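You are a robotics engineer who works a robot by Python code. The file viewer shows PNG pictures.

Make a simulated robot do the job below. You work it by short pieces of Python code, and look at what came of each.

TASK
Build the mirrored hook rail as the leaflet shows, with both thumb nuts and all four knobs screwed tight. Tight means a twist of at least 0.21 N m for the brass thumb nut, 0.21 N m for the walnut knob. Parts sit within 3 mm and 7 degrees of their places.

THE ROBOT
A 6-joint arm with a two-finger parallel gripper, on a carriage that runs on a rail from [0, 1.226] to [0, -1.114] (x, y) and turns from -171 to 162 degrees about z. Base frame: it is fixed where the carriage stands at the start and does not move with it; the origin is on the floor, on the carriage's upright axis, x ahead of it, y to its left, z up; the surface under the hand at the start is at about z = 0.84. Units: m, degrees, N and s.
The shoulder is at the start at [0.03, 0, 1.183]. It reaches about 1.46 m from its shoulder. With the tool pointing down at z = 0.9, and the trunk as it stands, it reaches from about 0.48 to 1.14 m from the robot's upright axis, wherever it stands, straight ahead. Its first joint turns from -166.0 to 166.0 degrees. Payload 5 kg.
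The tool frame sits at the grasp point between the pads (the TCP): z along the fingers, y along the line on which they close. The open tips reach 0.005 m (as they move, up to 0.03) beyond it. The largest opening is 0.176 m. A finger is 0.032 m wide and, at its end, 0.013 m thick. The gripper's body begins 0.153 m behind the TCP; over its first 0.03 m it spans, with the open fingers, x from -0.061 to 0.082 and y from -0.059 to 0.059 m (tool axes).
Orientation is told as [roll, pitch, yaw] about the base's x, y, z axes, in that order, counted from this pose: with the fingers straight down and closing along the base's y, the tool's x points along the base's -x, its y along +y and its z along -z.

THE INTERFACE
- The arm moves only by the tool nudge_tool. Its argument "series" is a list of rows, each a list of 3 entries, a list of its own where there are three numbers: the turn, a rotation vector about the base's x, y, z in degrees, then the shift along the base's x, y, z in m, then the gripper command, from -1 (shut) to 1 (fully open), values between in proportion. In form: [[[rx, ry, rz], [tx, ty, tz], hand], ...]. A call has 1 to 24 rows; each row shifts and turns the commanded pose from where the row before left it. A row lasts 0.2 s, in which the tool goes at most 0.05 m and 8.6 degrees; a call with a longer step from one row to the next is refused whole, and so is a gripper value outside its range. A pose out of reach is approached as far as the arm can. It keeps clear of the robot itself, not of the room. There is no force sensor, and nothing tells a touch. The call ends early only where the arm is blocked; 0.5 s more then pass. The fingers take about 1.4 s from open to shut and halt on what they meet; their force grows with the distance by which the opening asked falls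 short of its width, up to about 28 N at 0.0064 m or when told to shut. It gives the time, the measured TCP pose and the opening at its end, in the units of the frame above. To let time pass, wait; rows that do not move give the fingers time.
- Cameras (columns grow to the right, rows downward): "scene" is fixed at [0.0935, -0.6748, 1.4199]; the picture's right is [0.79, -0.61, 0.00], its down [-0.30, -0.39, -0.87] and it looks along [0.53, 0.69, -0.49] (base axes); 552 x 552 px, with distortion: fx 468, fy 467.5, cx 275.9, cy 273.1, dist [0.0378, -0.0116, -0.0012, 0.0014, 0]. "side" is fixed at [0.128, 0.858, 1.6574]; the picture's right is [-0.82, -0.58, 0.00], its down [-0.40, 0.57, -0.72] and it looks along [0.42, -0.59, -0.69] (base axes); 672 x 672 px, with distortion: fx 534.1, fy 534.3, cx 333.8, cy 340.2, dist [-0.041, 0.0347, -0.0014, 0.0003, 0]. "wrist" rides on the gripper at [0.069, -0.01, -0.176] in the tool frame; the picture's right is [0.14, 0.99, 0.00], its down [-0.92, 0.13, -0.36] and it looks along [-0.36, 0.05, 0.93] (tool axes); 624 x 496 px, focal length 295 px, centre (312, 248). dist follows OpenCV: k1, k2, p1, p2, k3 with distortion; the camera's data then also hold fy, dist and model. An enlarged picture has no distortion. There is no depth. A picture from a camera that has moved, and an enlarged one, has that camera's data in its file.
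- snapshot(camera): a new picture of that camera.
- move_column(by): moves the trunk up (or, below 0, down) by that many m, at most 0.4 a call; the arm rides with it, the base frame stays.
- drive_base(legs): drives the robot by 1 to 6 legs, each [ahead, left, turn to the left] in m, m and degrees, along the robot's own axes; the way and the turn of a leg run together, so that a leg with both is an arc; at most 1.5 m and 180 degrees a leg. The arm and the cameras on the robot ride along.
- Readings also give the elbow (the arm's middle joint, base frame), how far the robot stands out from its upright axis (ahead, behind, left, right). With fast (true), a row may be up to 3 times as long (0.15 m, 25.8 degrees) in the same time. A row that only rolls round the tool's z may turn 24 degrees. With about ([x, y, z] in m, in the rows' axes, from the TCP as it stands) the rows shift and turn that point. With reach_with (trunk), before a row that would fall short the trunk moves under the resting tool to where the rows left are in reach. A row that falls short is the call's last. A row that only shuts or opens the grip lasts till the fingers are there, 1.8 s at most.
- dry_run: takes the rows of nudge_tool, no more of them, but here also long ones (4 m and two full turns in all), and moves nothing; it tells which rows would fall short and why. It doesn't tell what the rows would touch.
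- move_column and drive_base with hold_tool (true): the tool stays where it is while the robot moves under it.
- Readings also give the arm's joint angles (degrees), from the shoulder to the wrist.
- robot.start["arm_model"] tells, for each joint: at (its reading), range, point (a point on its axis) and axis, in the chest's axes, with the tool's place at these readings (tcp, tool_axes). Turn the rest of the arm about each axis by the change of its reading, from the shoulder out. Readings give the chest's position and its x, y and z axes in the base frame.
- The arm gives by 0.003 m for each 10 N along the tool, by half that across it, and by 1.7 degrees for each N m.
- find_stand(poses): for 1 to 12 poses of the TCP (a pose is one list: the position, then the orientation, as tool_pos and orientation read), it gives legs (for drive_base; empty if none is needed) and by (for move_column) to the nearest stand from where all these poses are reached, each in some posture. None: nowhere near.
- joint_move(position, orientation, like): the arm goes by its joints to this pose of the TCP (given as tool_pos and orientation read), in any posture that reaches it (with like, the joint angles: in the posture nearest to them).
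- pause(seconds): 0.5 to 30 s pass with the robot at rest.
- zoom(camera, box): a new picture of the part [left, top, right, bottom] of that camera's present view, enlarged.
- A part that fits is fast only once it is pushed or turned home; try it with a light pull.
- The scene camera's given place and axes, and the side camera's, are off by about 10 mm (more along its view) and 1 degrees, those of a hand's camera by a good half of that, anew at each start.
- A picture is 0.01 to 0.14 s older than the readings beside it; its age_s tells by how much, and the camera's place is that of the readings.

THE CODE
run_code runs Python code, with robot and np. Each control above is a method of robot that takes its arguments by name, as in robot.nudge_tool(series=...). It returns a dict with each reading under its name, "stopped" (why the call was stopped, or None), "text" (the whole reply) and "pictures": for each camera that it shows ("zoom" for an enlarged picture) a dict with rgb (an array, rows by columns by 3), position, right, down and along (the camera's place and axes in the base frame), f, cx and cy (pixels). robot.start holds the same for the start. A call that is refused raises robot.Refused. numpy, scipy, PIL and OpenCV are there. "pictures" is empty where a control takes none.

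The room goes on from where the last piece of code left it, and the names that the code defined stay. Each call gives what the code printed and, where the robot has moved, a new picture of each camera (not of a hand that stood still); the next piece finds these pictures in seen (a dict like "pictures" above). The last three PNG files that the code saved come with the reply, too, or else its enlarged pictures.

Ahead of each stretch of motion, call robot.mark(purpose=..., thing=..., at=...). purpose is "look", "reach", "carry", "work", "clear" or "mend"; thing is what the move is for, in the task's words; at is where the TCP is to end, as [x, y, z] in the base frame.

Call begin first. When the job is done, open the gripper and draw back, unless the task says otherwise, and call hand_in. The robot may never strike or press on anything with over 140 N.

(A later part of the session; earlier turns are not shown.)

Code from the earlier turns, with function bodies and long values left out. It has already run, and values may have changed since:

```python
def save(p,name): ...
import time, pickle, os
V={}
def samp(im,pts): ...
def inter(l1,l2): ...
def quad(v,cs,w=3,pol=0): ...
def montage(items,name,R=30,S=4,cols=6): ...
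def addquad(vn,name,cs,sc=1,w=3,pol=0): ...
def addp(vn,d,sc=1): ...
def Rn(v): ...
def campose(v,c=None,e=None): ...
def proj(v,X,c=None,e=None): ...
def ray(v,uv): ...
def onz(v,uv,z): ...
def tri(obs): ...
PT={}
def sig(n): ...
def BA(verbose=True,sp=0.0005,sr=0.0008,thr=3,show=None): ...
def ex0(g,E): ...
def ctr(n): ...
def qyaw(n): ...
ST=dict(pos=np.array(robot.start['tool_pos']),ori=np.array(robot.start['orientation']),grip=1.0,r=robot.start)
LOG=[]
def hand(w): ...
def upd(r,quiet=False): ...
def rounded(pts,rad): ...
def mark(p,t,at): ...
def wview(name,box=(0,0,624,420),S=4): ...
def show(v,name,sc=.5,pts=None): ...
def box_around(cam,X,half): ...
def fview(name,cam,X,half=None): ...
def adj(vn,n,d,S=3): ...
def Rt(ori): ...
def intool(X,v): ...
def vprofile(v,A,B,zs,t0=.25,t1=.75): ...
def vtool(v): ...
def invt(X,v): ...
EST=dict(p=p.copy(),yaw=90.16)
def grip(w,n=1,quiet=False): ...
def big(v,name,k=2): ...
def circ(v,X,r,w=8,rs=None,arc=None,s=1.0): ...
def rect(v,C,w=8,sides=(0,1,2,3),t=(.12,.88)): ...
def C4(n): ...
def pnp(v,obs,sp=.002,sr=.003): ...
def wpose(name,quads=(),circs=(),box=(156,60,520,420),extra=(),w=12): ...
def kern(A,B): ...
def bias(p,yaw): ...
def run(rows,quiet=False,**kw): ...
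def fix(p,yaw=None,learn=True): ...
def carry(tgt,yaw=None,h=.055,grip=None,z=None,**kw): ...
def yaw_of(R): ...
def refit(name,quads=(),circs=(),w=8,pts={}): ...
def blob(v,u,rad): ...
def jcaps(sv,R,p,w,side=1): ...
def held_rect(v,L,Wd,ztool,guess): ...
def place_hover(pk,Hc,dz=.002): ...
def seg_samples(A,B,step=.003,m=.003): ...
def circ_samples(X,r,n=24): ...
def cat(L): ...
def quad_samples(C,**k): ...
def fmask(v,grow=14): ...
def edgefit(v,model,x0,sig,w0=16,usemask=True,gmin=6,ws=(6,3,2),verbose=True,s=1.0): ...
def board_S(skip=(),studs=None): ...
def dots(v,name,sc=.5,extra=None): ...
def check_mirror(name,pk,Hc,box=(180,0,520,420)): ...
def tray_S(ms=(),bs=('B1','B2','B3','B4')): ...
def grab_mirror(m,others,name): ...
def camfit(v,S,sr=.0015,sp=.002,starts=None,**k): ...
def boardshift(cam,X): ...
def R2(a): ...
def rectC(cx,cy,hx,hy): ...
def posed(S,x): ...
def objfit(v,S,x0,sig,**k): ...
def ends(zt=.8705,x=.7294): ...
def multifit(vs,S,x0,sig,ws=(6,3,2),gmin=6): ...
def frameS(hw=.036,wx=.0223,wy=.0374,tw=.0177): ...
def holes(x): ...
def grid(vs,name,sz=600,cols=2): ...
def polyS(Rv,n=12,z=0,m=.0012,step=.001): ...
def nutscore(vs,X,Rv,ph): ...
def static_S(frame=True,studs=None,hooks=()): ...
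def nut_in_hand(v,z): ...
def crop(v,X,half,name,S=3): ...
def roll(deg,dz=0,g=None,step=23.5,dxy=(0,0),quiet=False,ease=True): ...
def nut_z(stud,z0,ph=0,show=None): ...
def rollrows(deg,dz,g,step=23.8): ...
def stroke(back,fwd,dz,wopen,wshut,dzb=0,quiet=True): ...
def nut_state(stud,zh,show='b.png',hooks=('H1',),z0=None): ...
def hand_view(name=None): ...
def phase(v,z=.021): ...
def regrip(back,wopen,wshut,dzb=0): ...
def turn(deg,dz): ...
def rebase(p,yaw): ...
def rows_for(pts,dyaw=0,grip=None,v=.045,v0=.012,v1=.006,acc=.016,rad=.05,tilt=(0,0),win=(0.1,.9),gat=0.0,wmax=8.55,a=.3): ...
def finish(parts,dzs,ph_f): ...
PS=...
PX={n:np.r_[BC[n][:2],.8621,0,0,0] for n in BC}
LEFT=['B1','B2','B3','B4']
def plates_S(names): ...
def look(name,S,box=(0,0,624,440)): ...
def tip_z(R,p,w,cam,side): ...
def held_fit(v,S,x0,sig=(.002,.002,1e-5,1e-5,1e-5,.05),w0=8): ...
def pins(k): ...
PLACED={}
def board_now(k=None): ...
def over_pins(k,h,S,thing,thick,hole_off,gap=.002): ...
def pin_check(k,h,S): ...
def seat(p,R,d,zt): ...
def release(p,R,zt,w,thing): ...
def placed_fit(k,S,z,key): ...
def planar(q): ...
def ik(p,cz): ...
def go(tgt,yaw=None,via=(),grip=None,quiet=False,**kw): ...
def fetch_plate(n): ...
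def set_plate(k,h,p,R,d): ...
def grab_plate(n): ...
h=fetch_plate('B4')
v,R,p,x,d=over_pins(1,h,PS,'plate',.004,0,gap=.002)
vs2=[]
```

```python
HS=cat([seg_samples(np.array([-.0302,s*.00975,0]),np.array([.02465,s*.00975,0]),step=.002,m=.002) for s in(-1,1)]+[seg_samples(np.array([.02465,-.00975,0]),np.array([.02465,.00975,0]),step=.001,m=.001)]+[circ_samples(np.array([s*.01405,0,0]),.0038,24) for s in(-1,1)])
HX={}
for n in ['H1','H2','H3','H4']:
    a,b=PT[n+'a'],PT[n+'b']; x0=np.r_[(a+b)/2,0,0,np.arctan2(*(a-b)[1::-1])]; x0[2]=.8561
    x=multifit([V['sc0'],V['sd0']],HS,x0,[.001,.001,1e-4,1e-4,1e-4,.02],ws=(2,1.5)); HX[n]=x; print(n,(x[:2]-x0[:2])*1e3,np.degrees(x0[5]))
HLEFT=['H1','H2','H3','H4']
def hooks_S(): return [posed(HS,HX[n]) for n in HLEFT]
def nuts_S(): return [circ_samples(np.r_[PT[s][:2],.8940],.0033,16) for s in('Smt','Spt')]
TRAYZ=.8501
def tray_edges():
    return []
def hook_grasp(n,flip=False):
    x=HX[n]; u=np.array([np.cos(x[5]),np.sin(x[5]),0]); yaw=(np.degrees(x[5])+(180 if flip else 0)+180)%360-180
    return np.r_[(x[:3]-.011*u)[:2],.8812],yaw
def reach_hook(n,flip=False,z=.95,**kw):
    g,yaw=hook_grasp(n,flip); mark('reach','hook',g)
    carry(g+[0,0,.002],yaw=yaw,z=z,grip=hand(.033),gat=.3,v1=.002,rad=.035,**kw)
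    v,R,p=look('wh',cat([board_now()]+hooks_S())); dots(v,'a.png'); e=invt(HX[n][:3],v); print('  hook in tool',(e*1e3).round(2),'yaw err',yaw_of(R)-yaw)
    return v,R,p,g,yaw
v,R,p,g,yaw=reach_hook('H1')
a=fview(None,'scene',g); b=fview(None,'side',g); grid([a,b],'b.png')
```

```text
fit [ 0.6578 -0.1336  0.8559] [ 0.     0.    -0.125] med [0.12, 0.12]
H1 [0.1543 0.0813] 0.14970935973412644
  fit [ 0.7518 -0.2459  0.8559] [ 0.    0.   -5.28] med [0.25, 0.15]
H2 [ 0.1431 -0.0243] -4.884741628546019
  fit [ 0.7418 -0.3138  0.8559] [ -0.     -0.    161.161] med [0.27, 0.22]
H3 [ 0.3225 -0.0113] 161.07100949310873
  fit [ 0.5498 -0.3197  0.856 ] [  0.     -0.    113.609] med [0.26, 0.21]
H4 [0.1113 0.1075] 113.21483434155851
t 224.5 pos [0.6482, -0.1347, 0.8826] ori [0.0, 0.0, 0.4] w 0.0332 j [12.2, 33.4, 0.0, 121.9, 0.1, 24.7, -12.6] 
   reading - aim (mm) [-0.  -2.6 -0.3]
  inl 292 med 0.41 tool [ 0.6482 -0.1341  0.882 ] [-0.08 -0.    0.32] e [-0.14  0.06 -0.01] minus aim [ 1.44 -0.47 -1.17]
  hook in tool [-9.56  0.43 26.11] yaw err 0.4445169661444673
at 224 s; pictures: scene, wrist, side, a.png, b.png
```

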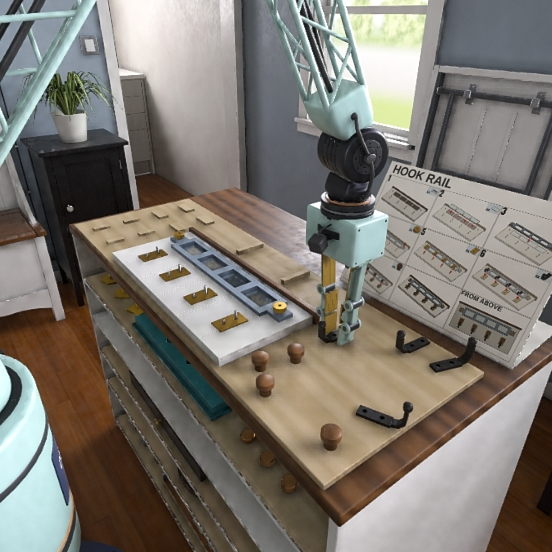

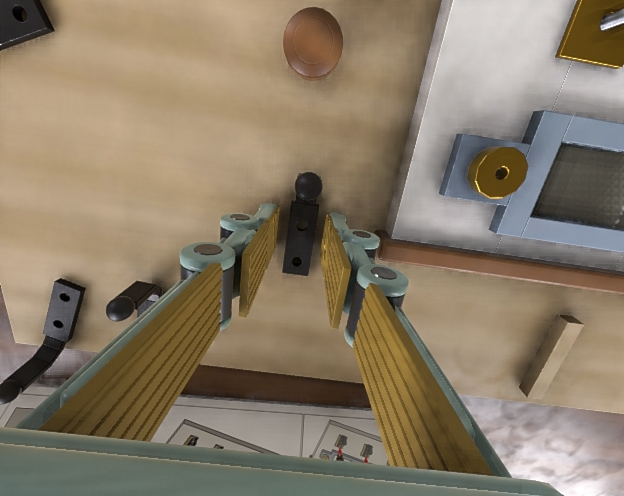

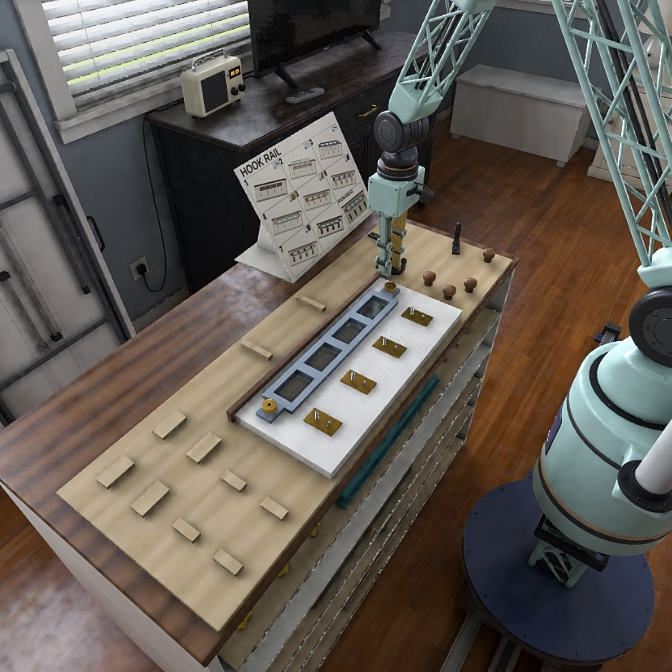

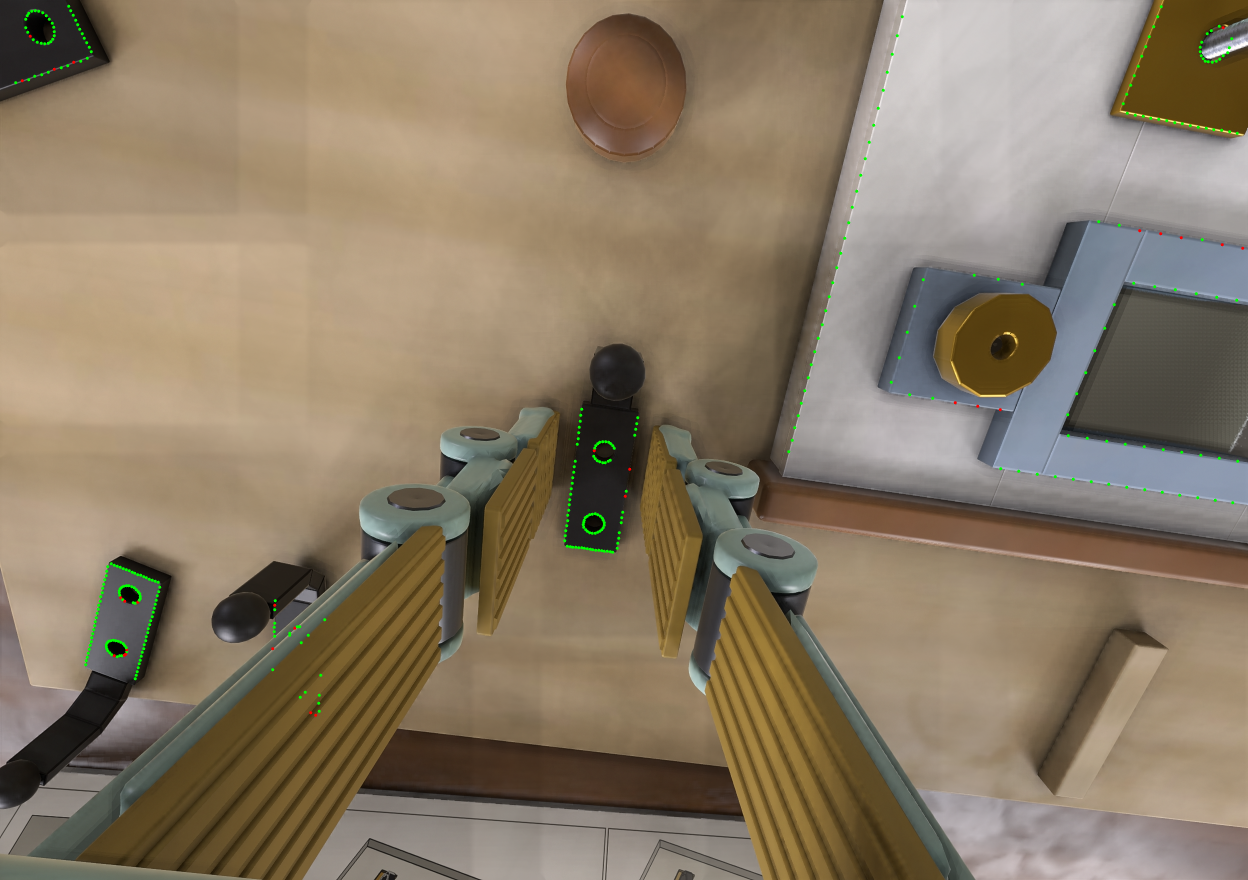

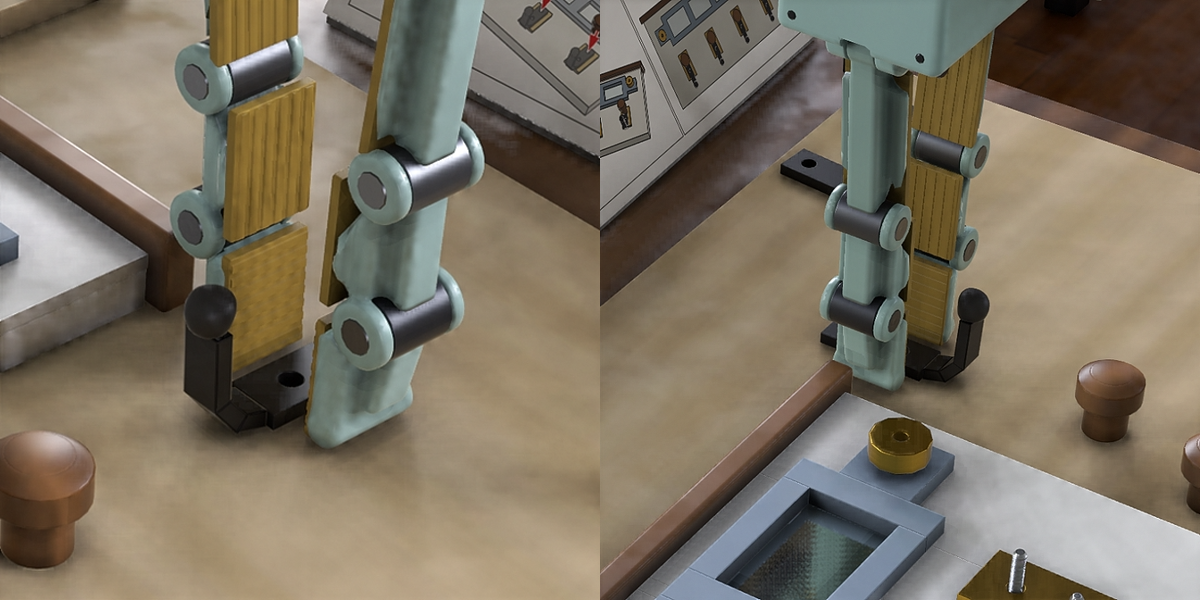

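```python
def grab_hook(n,v,R,p,g,yaw,flip=False):
    fix(p,yaw_of(R)); e=invt(HX[n][:3],v); assert abs(e[1])<.005
    t=p+R@[0,e[1],0]; t[2]=.8810
    if np.linalg.norm(t-p)>.0007: go(t,yaw=yaw,grip=hand(.027),v0=.002,v1=.002,quiet=True,win=(0,1))
    r=grip(.011); assert abs(r['grip_width']-.0195)<.002
    v,R,p=look('wg',cat([board_now()]+[posed(HS,HX[m]) for m in HLEFT if m!=n]+[posed((HS[0][-48:],HS[1][-48:]),HX[n])])); 
    e=invt(HX[n][:3],v); print('  hook in tool',(e*1e3).round(2)); HLEFT.remove(n)
    h,x=held_fit(v,HS,np.r_[e[0],0,e[2],np.pi if flip else 0],w0=4); return h
def hook_over(k,h,z=.95,flip=False,**kw):
    yaw=180 if flip else 0; Rz=Rt([0,0,yaw]); t=np.r_[pins(k)[:2],.893+.0025+.006]-Rz@h[:3]
    mark('carry','hook',t-[0,0,.021])
    carry(t,yaw=yaw,z=z,v1=.002,rad=.025,**kw)
    v,R,p,x,d=pin_check(k,h,HS)
    a=fview(None,'scene',pins(k)+[-.01,0,.01],32); b=fview(None,'side',pins(k)+[-.01,0,.01],32); grid([a,b],'b.png',500)
    x2=multifit([fview(None,c,pins(k)) for c in('scene','side')],HS,x,[.001,.001,.002,.02,.04,.02],ws=(3,2)); print('  fixed cams - wrist',((x2[:3]-x[:3])*1e3).round(2))
    crop(v,x[:3],200,'a.png',2)
    return v,R,p,x,d
h=grab_hook('H1',v,R,p,g,yaw)
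v,R,p,x,d=hook_over(1,h)
```

```text
bias [ 2.12 -0.77 -3.68]
t 225.9 pos [0.6478, -0.1336, 0.882] ori [0.1, -0.2, -0.1] w 0.02 j [12.2, 33.4, 0.0, 121.9, 0.1, 24.6, -12.1] 
  inl 241 med 0.36 tool [ 0.6482 -0.1341  0.8811] [-0.11 -0.04 -0.19] e [-0.17  0.09 -0.02] minus aim [-0.05 -0.48  0.06]
  hook in tool [-9.59  0.58 25.14]
  in hand [-9.37 -0.12 25.14] turn -0.28 med 0.40
t 230.0 pos [0.4852, 0.3644, 0.9276] ori [0.1, -0.2, -0.1] w 0.02 j [-38.8, 27.3, 0.0, 126.8, -0.1, 25.9, 39.1] 
   reading - aim (mm) [ 1.2 -1.7  1.5]
  inl 400 med 0.30 tool [0.4854 0.3679 0.9265] [-0.1  -0.09 -0.19] e [-0.05 -0.01  0.02] minus aim [ 1.86 -0.19 -0.14]
  in hand [-9.33 -0.11 25.14] turn -0.24 med 0.43
  holes - pins [[1.81, -0.34, 8.38], [1.91, -0.17, 18.68]]
  fit [0.4946 0.3676 0.9012] [-0.316  0.026 -0.506] med [0.24, 0.61]
  fixed cams - wrist [-0.2  -0.09 -0.2 ]
at 230 s; pictures: scene, wrist, side, b.png, a.png
```

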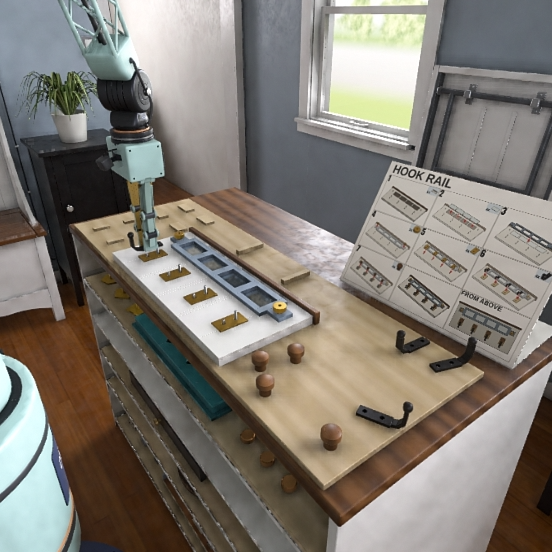

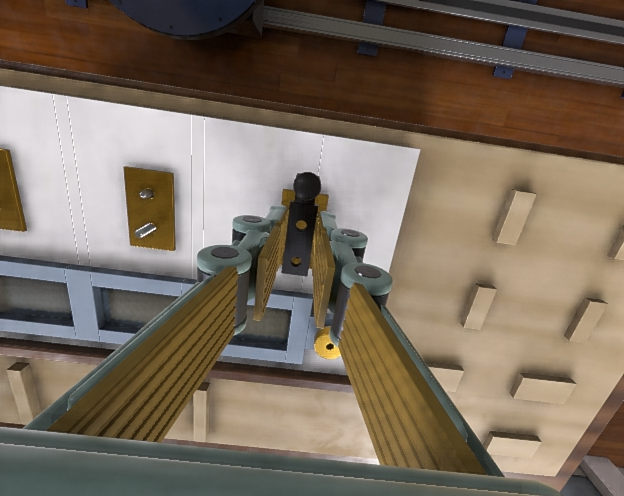

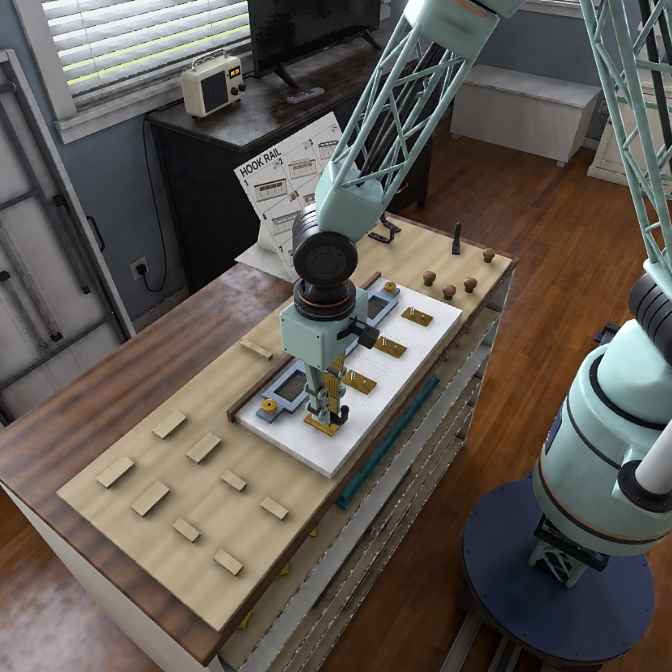

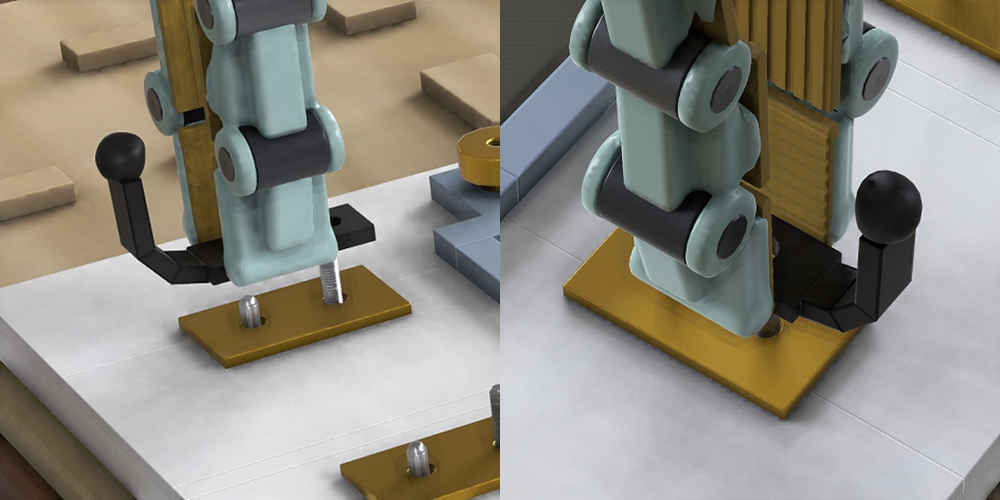

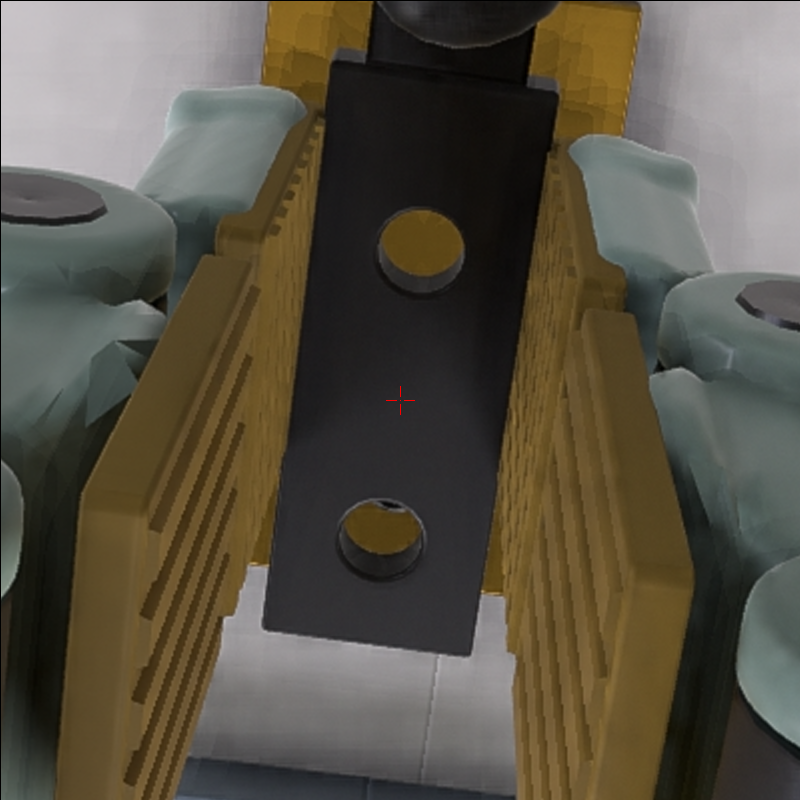

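```python
def set_hook(k,h,p,R,d):
    assert np.abs(d[:,:2]).max()<.004
    if np.abs(d[:,:2]).max()>.0012:
        fix(p,yaw_of(R)); m=d.mean(0); gap=d[0,2]-.006
        go(p-[m[0],m[1],max(0,gap-.0015)],v0=.0012,v1=.001,quiet=True)
        v,R,p,x,d=pin_check(k,h,HS); assert np.abs(d[:,:2]).max()<.0012
    zt=.8797+h[2]+.0003
    seat(p,R,d,zt)
    v,R,p,x,d=pin_check(k,h,HS); os.remove('a.png')
    assert p[2]<zt+.0016 and np.abs(d[:,:2]).max()<.0013 and np.median(np.abs(v['_T'][1]))<.9
    release(p,R,zt+.0005,.030,'hook')
    x,vs=placed_fit(k,HS,.8797,'H'); PLACED['H%d'%k]=(HS,np.r_[x[:2],.8797,0,0,x[5]]); grid(vs,'b.png',500); return x
x=set_hook(1,h,p,R,d)
```

```text
bias [ 3.54  1.01 -3.27]
  inl 389 med 0.34 tool [0.4834 0.3683 0.9258] [-0.08 -0.13 -0.22] e [-0.26 -0.07 -0.14] minus aim [-0.15  0.18  0.2 ]
  in hand [-9.34 -0.09 25.14] turn -0.18 med 0.47
  holes - pins [[-0.17, 0.13, 7.71], [-0.07, 0.27, 18.01]]
  bias [ 3.39  1.19 -3.07]
t 232.6 pos [0.4841, 0.3663, 0.9063] ori [0.1, -0.2, -0.1] w 0.02 j [-38.9, 29.0, 0.0, 127.6, -0.1, 23.4, 39.2] 
   reading - aim (mm) [ 0.6 -1.8  1.2]
  inl 361 med 0.40 tool [0.4839 0.3677 0.9053] [-0.05 -0.15 -0.19] e [-0.13 -0.06 -0.06] minus aim [ 0.38 -0.37  0.17]
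  in hand [-9.41 -0.09 25.14] turn -0.19 med 0.39
  holes - pins [[0.41, -0.42, -12.81], [0.51, -0.28, -2.51]]
  bias [ 3.77  0.82 -2.9 ]
  fit [0.4931 0.3674 0.8798] [ 0.049  0.106 -0.107] med [0.44, 0.44]
  off place [ 0.22 -0.57]
at 233 s; pictures: scene, wrist, side, b.png
```

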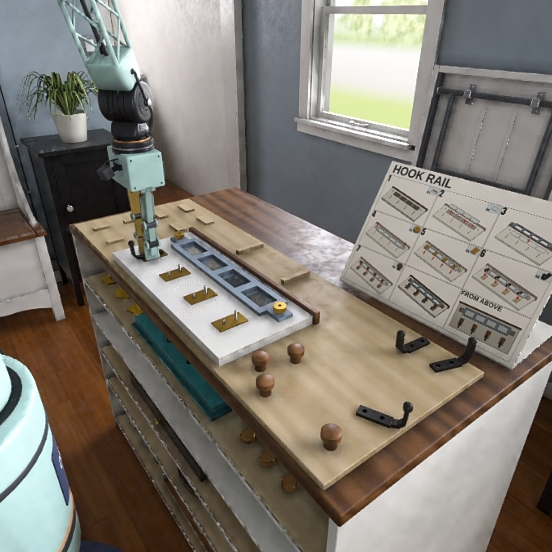

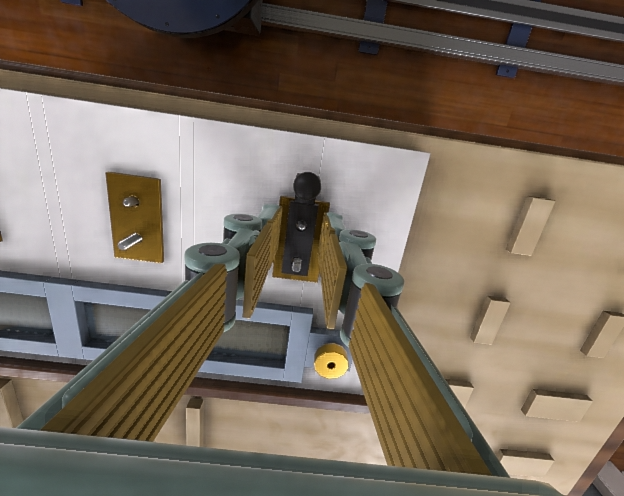

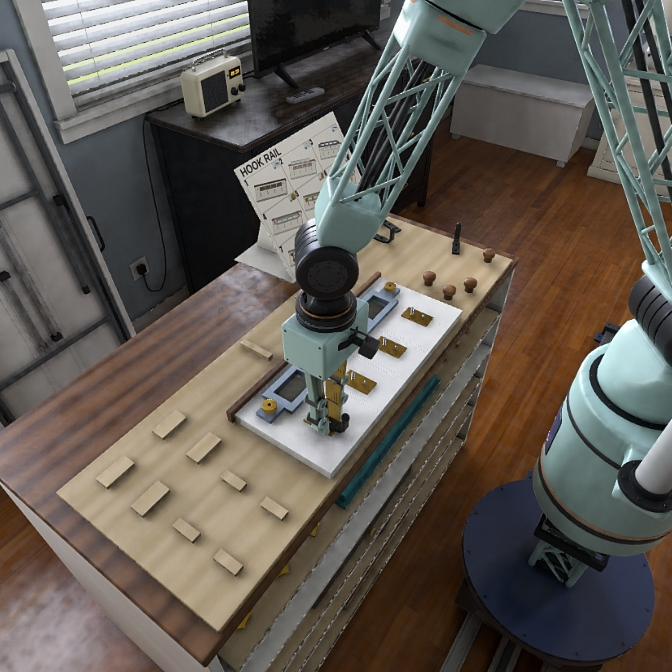

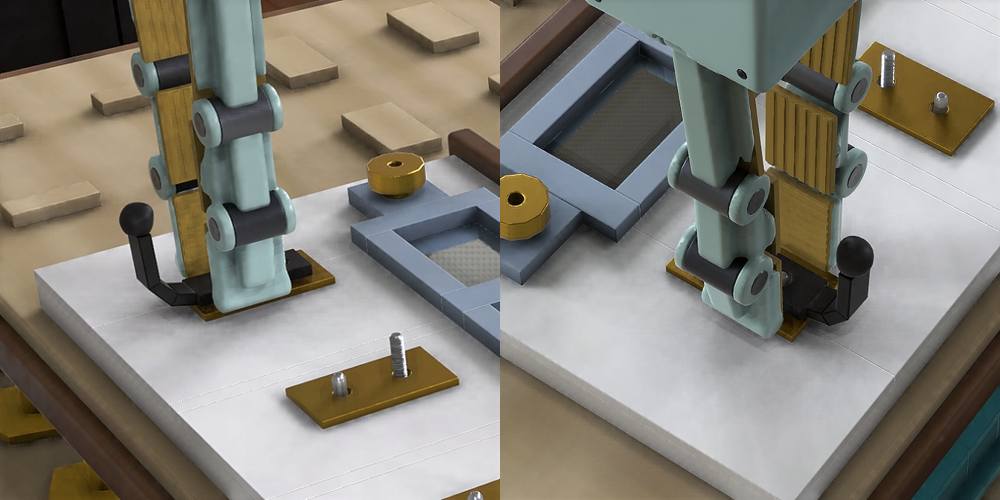

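```python
v,R,p,g,yaw=reach_hook('H2',z=.955)
assert np.linalg.norm((p-g)[:2])<.004 and p[2]>.8803
h=grab_hook('H2',v,R,p,g,yaw)
v,R,p,x,d=hook_over(2,h)
```

```text
t 237.8 pos [0.7419, -0.2452, 0.8848] ori [0.3, 0.1, -5.1] w 0.0333 j [19.1, 39.7, 0.0, 105.6, 0.4, 34.9, -14.4] 
   reading - aim (mm) [-1.4 -2.   1.9]
  inl 123 med 0.38 tool [ 0.7417 -0.2461  0.883 ] [ 0.3   0.11 -4.98] e [-0.    0.01  0.01] minus aim [ 0.85 -1.24 -0.18]
  hook in tool [-10.09   0.96  27.16] yaw err 0.30278254879601896
  bias [ 2.18 -2.07 -2.75]
t 239.5 pos [0.7418, -0.2452, 0.8815] ori [0.2, 0.1, -5.6] w 0.02 j [19.0, 39.9, 0.0, 105.6, 0.4, 34.6, -13.7] 
  inl 97 med 0.40 tool [ 0.7424 -0.2451  0.8812] [ 0.29  0.09 -5.53] e [ 0.01  0.   -0.  ] minus aim [0.53 0.08 0.21]
  hook in tool [-9.56 -0.02 25.34]
  in hand [-9.77 -0.15 25.34] turn -0.31 med 0.59
t 243.4 pos [0.4846, 0.246, 0.927] ori [0.0, 0.0, -0.4] w 0.02 j [-28.4, 23.9, 0.0, 134.9, 0.1, 21.2, 28.7] 
   reading - aim (mm) [1.2 0.8 0.1]
  inl 558 med 0.57 tool [0.484  0.2472 0.9261] [ 0.05 -0.06 -0.37] e [-0.01 -0.08  0.04] minus aim [ 1.01 -0.69 -0.72]
  in hand [-9.6  -0.1  25.34] turn -0.25 med 0.65
  holes - pins [[0.82, -0.82, 7.79], [0.92, -0.56, 18.09]]
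  fit [0.4935 0.2462 0.9013] [ 0.22  -1.964  0.899] med [0.31, 0.52]
  fixed cams - wrist [-0.16 -0.88  0.51]
at 243 s; pictures: scene, wrist, side, b.png, a.png
```

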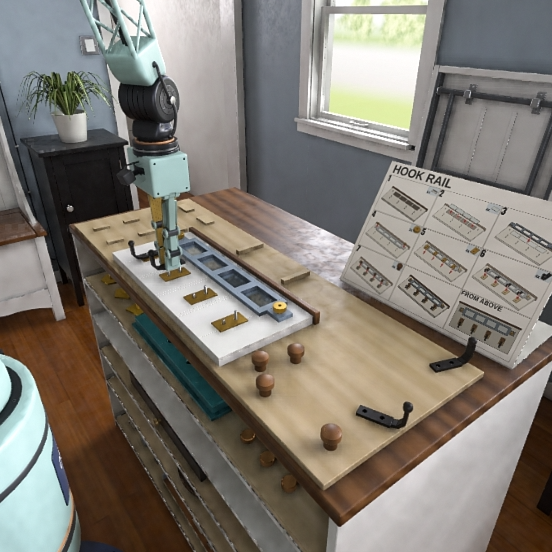

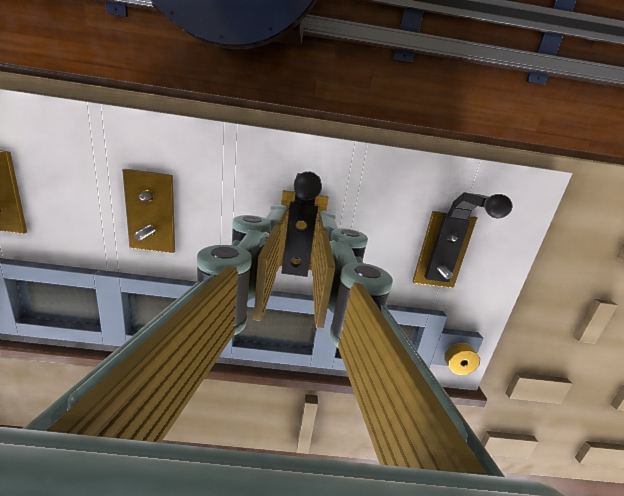

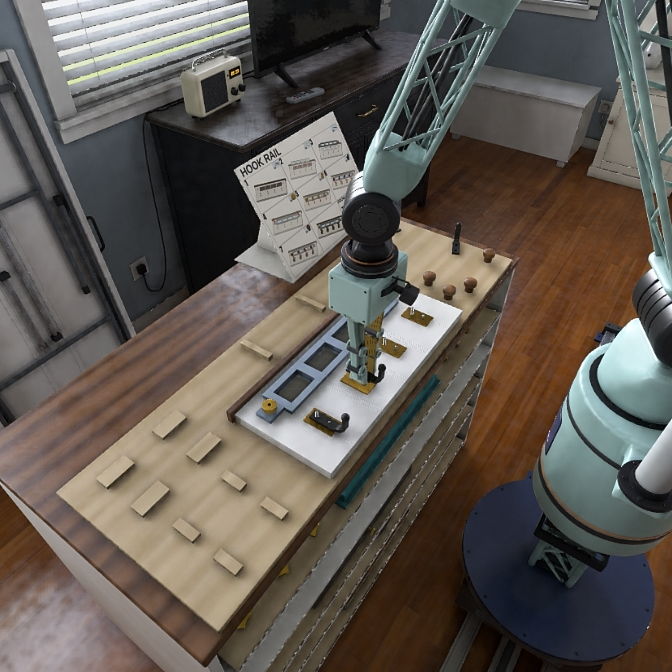

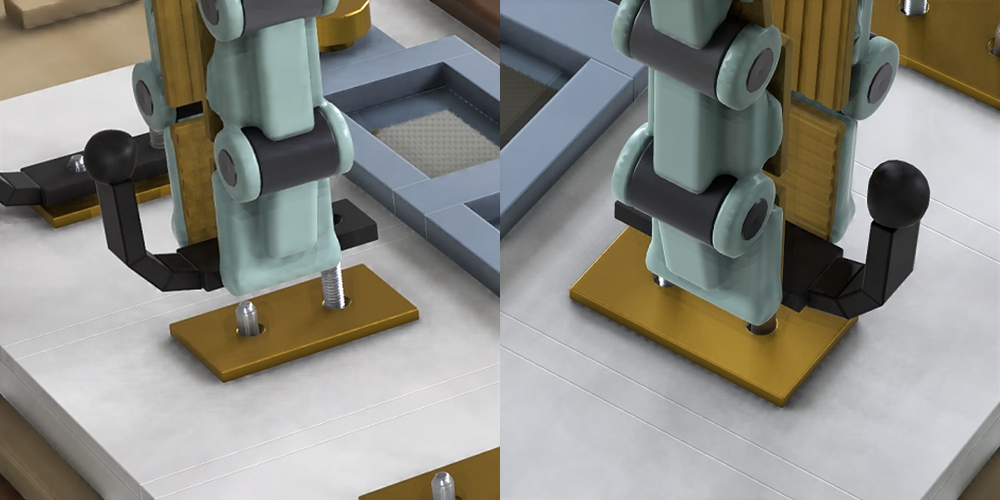

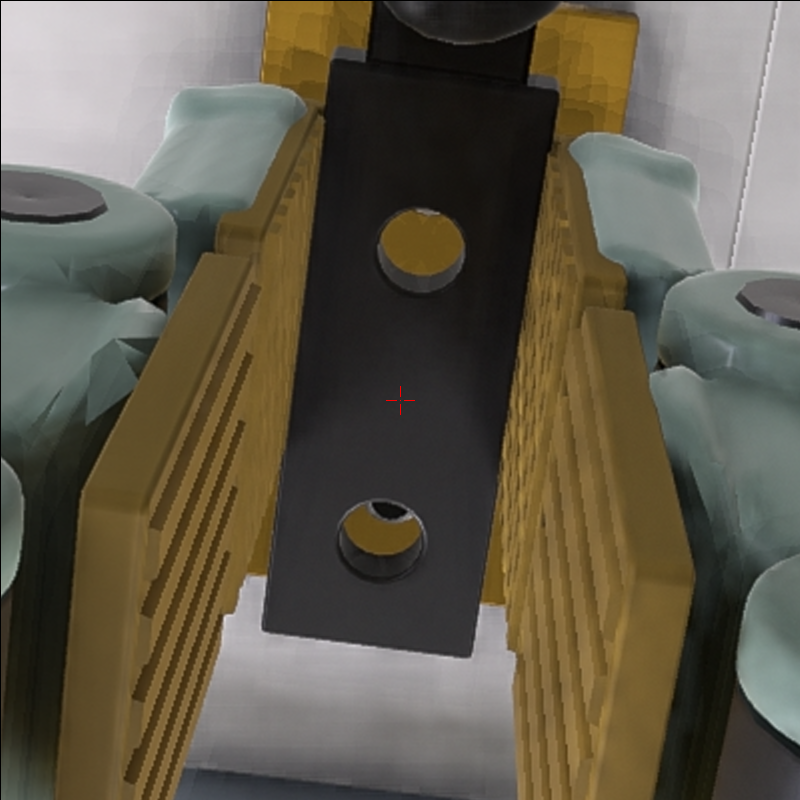

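```python
x=set_hook(2,h,p,R,d); assert x[2]<.8812
v,R,p,g,yaw=reach_hook('H3',flip=True,z=.96,win=(.25,.85))
a=fview(None,'scene',g); b=fview(None,'side',g); grid([a,b],'c.png',500)
```

```text
bias [ 2.82 -0.11 -3.55]
t 245.5 pos [0.4823, 0.2464, 0.9061] ori [0.1, 0.0, 0.1] w 0.02 j [-28.5, 25.9, 0.0, 135.7, 0.1, 18.4, 28.4] 
   reading - aim (mm) [-0.9 -1.5  0.8]
  inl 538 med 0.55 tool [0.4831 0.2473 0.9052] [ 0.05 -0.23  0.15] e [ 0.01 -0.15  0.05] minus aim [-0.1  -0.54 -0.14]
  in hand [-9.96 -0.05 25.34] turn -0.03 med 0.51
  holes - pins [[0.29, -0.36, -13.1], [0.39, -0.46, -2.8]]
  bias [ 2.72 -0.65 -3.69]
  fit [0.4925 0.2473 0.8799] [ 0.109 -0.006 -0.616] med [0.14, 0.69]
  off place [-0.28 -0.45]
t 250.6 pos [0.7542, -0.3175, 0.8835] ori [-0.1, 0.0, -18.9] w 0.0332 j [23.7, 41.8, 0.0, 100.3, 0.0, 37.9, -4.9] 
   reading - aim (mm) [ 1.1 -1.   1.1]
  inl 2 med 0.20 tool [ 0.7523 -0.3128  0.8842] [  0.01   0.04 -18.77] e [ 0. -0.  0.] minus aim [0.07 4.59 0.99]
  hook in tool [ 9.57 -4.37 28.31] yaw err 0.06775432563807726
at 251 s; pictures: scene, wrist, side, b.png, a.png, c.png
```

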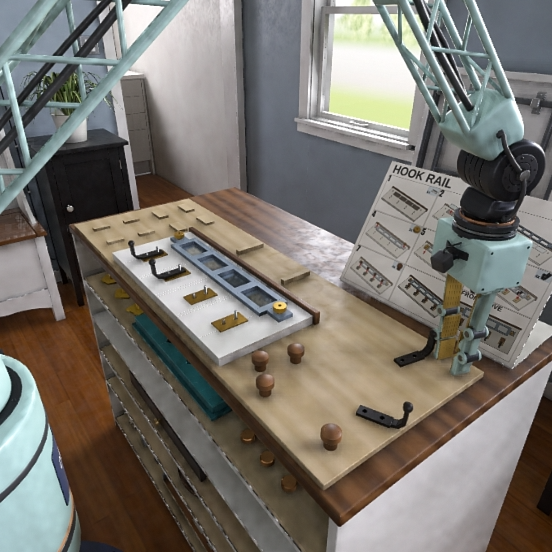

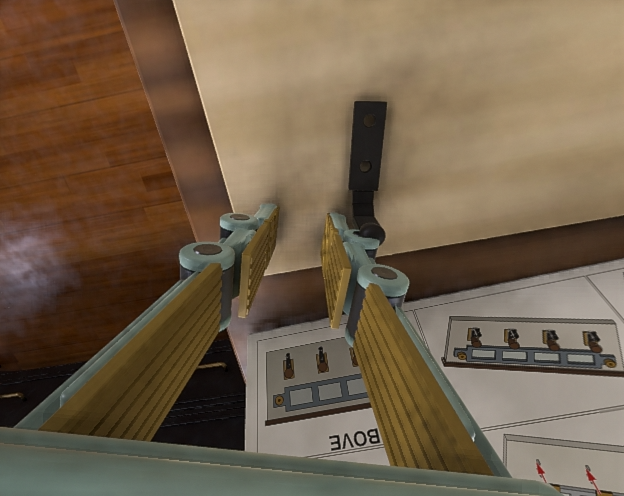

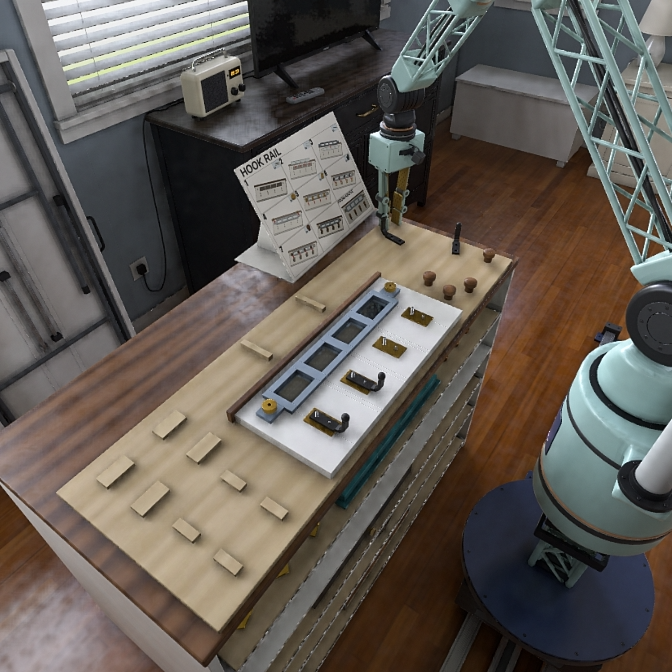

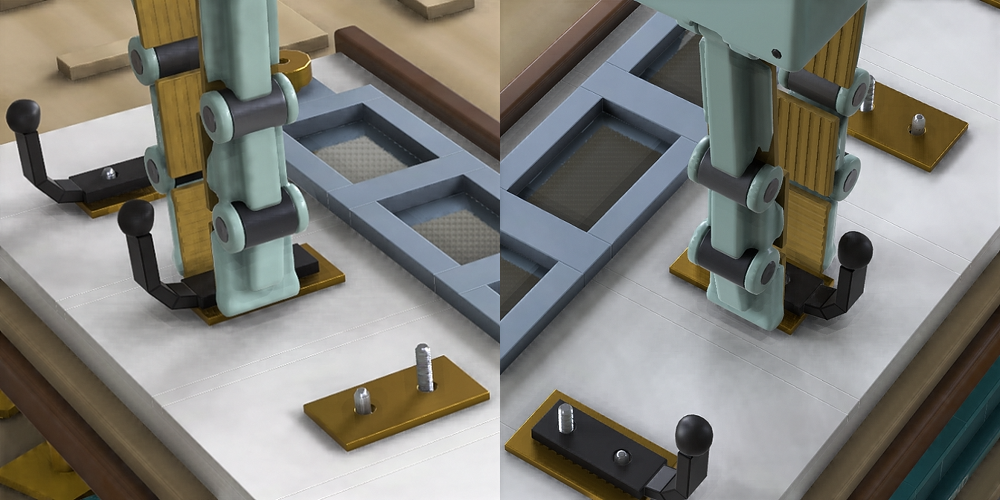

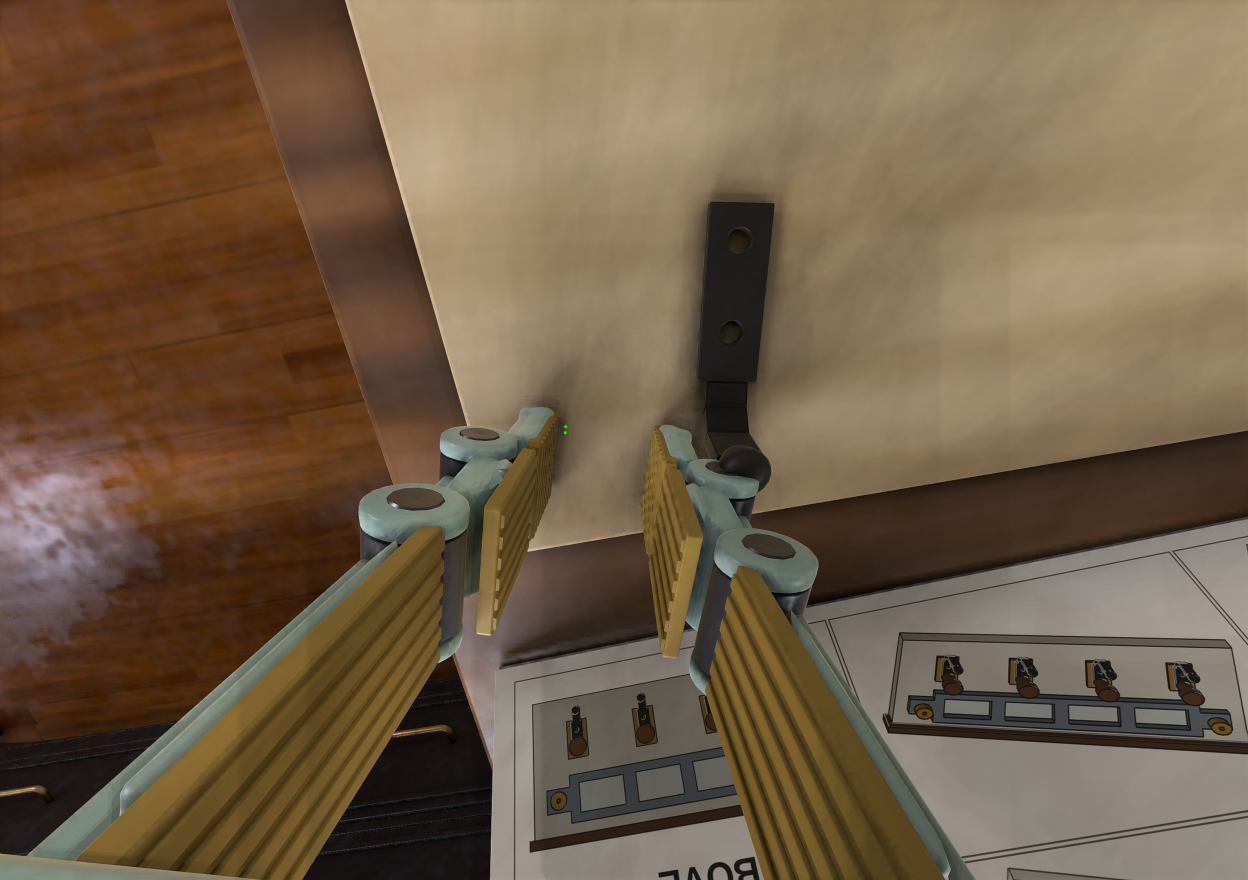

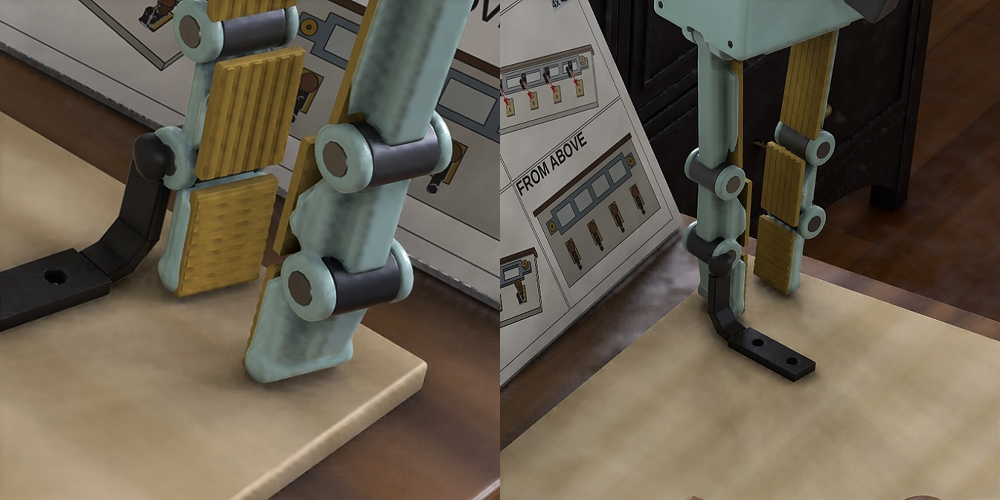

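```python
X=np.array([0.71,-0.27,0.87])
a=fview('h3sc','scene',X,60); b=fview('h3sd','side',X,56)
w=robot.snapshot(camera='wrist')['pictures']['wrist']
grid([a,b],'b.png',700); save(w,'a.png')
```

```text
at 251 s; pictures: b.png, a.png
```

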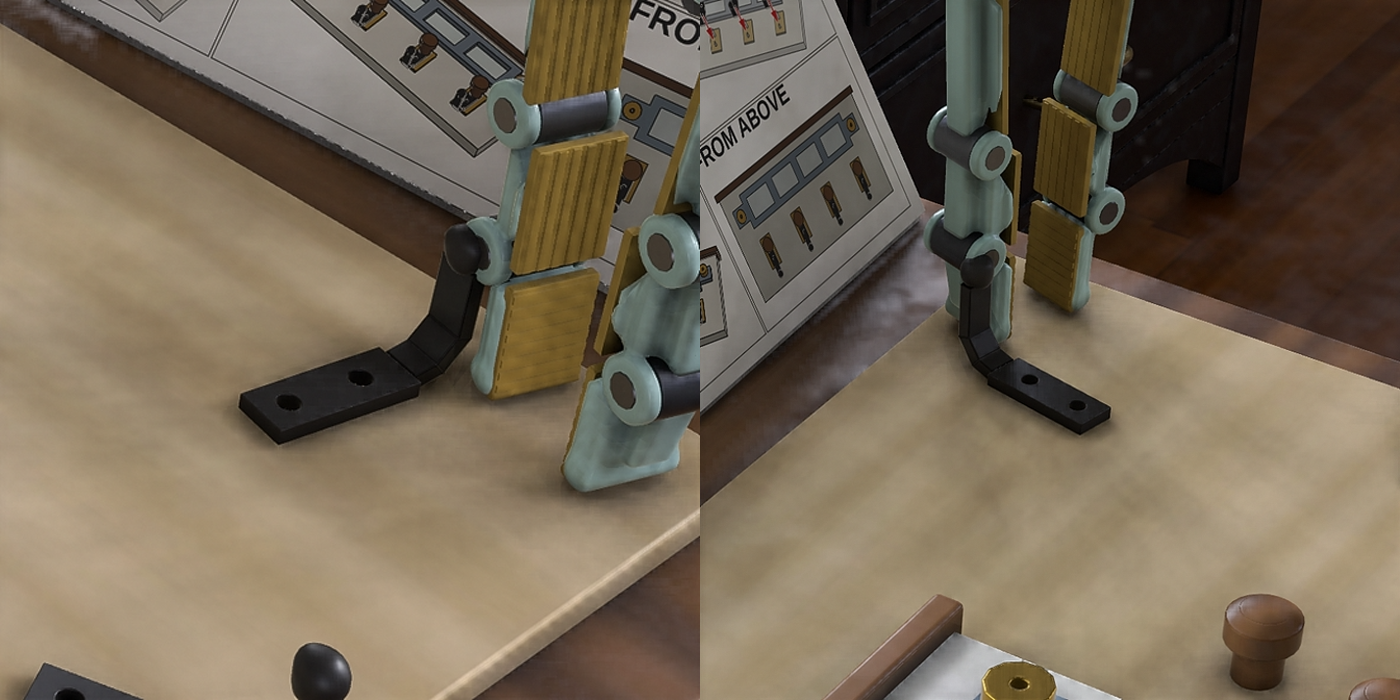

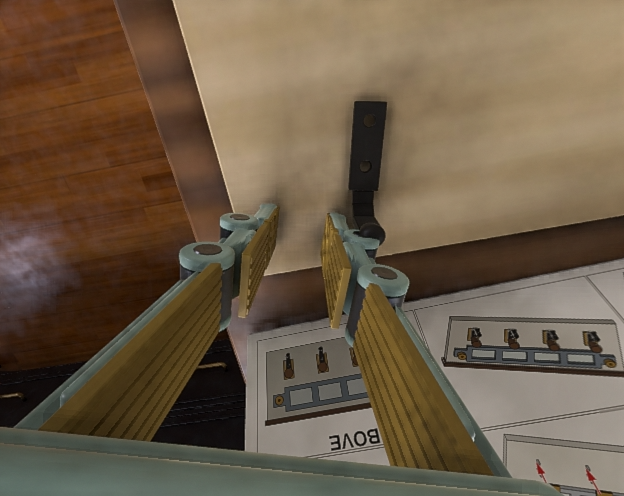

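```python
sa=a['rgb'].shape[1]/700; sb=b['rgb'].shape[1]/700
ha=tri([(a,np.array([289,402])*sa),(b,np.array([377,405])*sb)]); hb=tri([(a,np.array([362,377])*sa),(b,np.array([329,380])*sb)])
ball=tri([(a,np.array([463,249])*sa),(b,np.array([277,270])*sb)])
print(ha,hb,ball,np.linalg.norm(ha-hb))
m=(ha+hb)/2; ang=np.arctan2(*(ha-hb)[[1,0]])
x=multifit([a,b],HS,np.r_[m[:2],.8559,0,0,ang],[.002,.002,.0005,.01,.01,.05],ws=(5,3,2))
print(np.degrees(x[5]))
print(HS[0].min(0),HS[0].max(0)); print(HS[0][-48:].mean(0))
Rz=Rt([0,0,EST['yaw']])
print('ball rel tool (yaw frame)',((ball-EST['p'])@Rz*1e3).round(1))
print('holes rel tool (yaw frame)',((x[:3]-EST['p'])@Rz*1e3).round(1))
def over(v,S,x,name):
    im=v['rgb'].copy()
    for q in proj(v,posed(S,x)[0]):
        if 0<=q[0]<im.shape[1]-1 and 0<=q[1]<im.shape[0]-1: im[int(round(q[1])),int(round(q[0]))]=(255,0,0)
    w=dict(v); w['rgb']=im; return w
grid([over(a,HS,x,''),over(b,HS,x,'')],'b.png',700)
```

```text
[ 0.69   -0.2614  0.8558] [ 0.7177 -0.2672  0.8556] [ 0.7507 -0.2736  0.8953] 0.028363083046860676
  fit [ 0.7036 -0.2642  0.8558] [ -0.358  -0.07  168.069] med [0.22, 0.22]
168.06882784394952
[-0.0282 -0.0097  0.    ] [0.0246 0.0097 0.    ]
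[-0. -0.  0.]
ball rel tool (yaw frame) [ 15.5  40.9 -12.1]
holes rel tool (yaw frame) [63.2 34.7 27.4]
at 251 s; pictures: b.png
```

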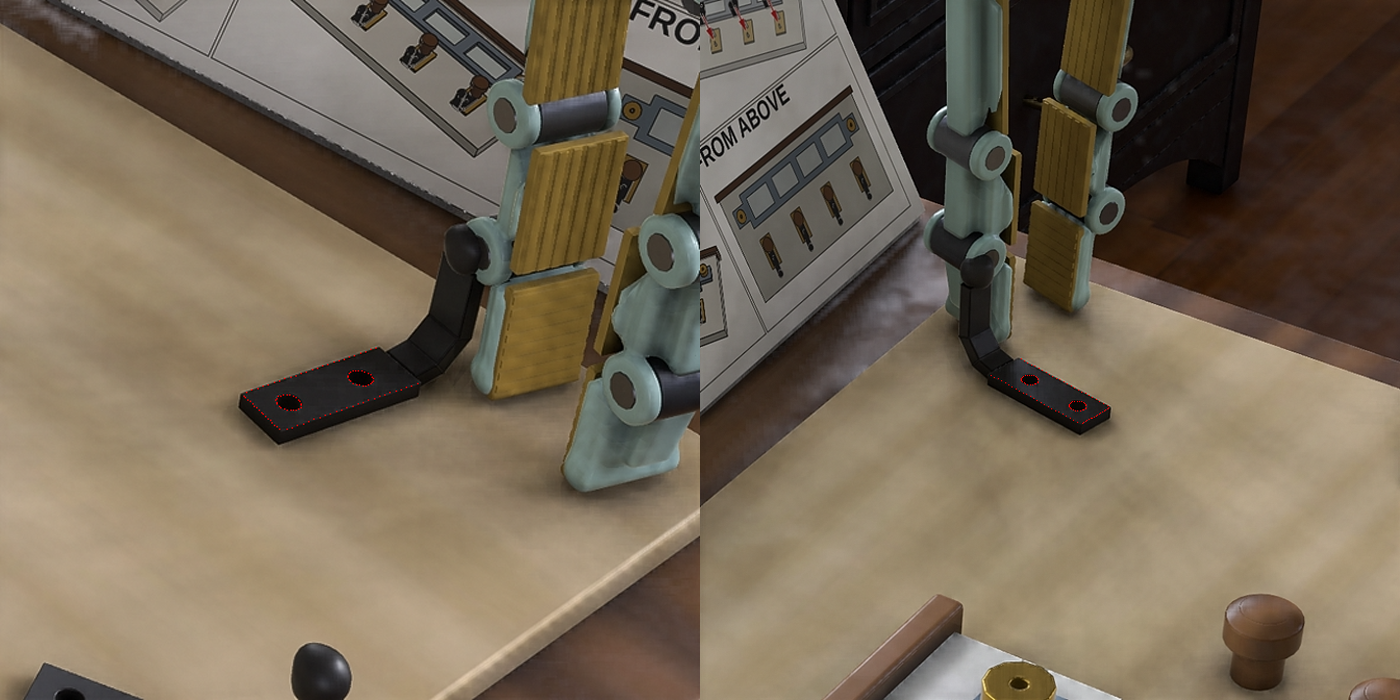

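```python
HX3old=HX['H3'].copy(); HX['H3']=np.r_[x[:2],.8559,0,0,x[5]]
for l in LOG[-12:]: print(l)
print(ST['r']['text'])
a2=fview(None,'scene',ball,20); b2=fview(None,'side',ball,20); c2=fview(None,'wrist',ball,45)
grid([a2,b2,c2],'b.png',520,3)
print([k for k in V.keys()][-15:])
```

```text
(225.9, [0.6478, -0.1336, 0.882], [0.1, -0.2, -0.1], 0.02)
(230.0, [0.4852, 0.3644, 0.9276], [0.1, -0.2, -0.1], 0.02)
(230.8, [0.4835, 0.3661, 0.9271], [0.1, -0.2, -0.1], 0.02)
(232.6, [0.4841, 0.3663, 0.9063], [0.1, -0.2, -0.1], 0.02)
(233.4, [0.4841, 0.3663, 0.9065], [0.1, -0.2, -0.1], 0.0291)
(237.8, [0.7419, -0.2452, 0.8848], [0.3, 0.1, -5.1], 0.0333)
(238.7, [0.742, -0.2452, 0.8814], [0.2, 0.1, -5.6], 0.0272)
(239.5, [0.7418, -0.2452, 0.8815], [0.2, 0.1, -5.6], 0.02)
(243.4, [0.4846, 0.246, 0.927], [0.0, 0.0, -0.4], 0.02)
(245.5, [0.4823, 0.2464, 0.9061], [0.1, 0.0, 0.1], 0.02)
(246.0, [0.4824, 0.2465, 0.9062], [0.0, 0.1, 0.1], 0.0295)
(250.6, [0.7542, -0.3175, 0.8835], [-0.1, 0.0, -18.9], 0.0332)
time_s: 250.6
tool_pos: [0.7542, -0.3175, 0.8835]
orientation: [-0.1, 0.0, -18.9]
grip_width: 0.0332
joint angles: [23.7, 41.8, 0.0, 100.3, 0.0, 37.9, -4.9]
elbow: [0.4589, -0.1858, 1.5614]
joints allow a turn about the tool's z of: [170.0, -160.0]
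trunk travel left (down, up): [-0.075, 0.275]
robot x, y, heading: [-0.0018, 0.0026, 0.0]
stands out: [0.825, 0.247, 1.457, 1.344]
chest position: [0.0012, -0.0005, 1.1067]
chest axes: [[1.0, 0.0, -0.0001], [0.0, 1.0, 0.0], [0.0001, 0.0, 1.0]]
['w27', 'w28', 'wn', 'w30', 'w31', 'w32', 'w40', 'w41', 'wg', 'wp', 'wf', 'wm', 'wh', 'h3sc', 'h3sd']
at 251 s; pictures: b.png
```

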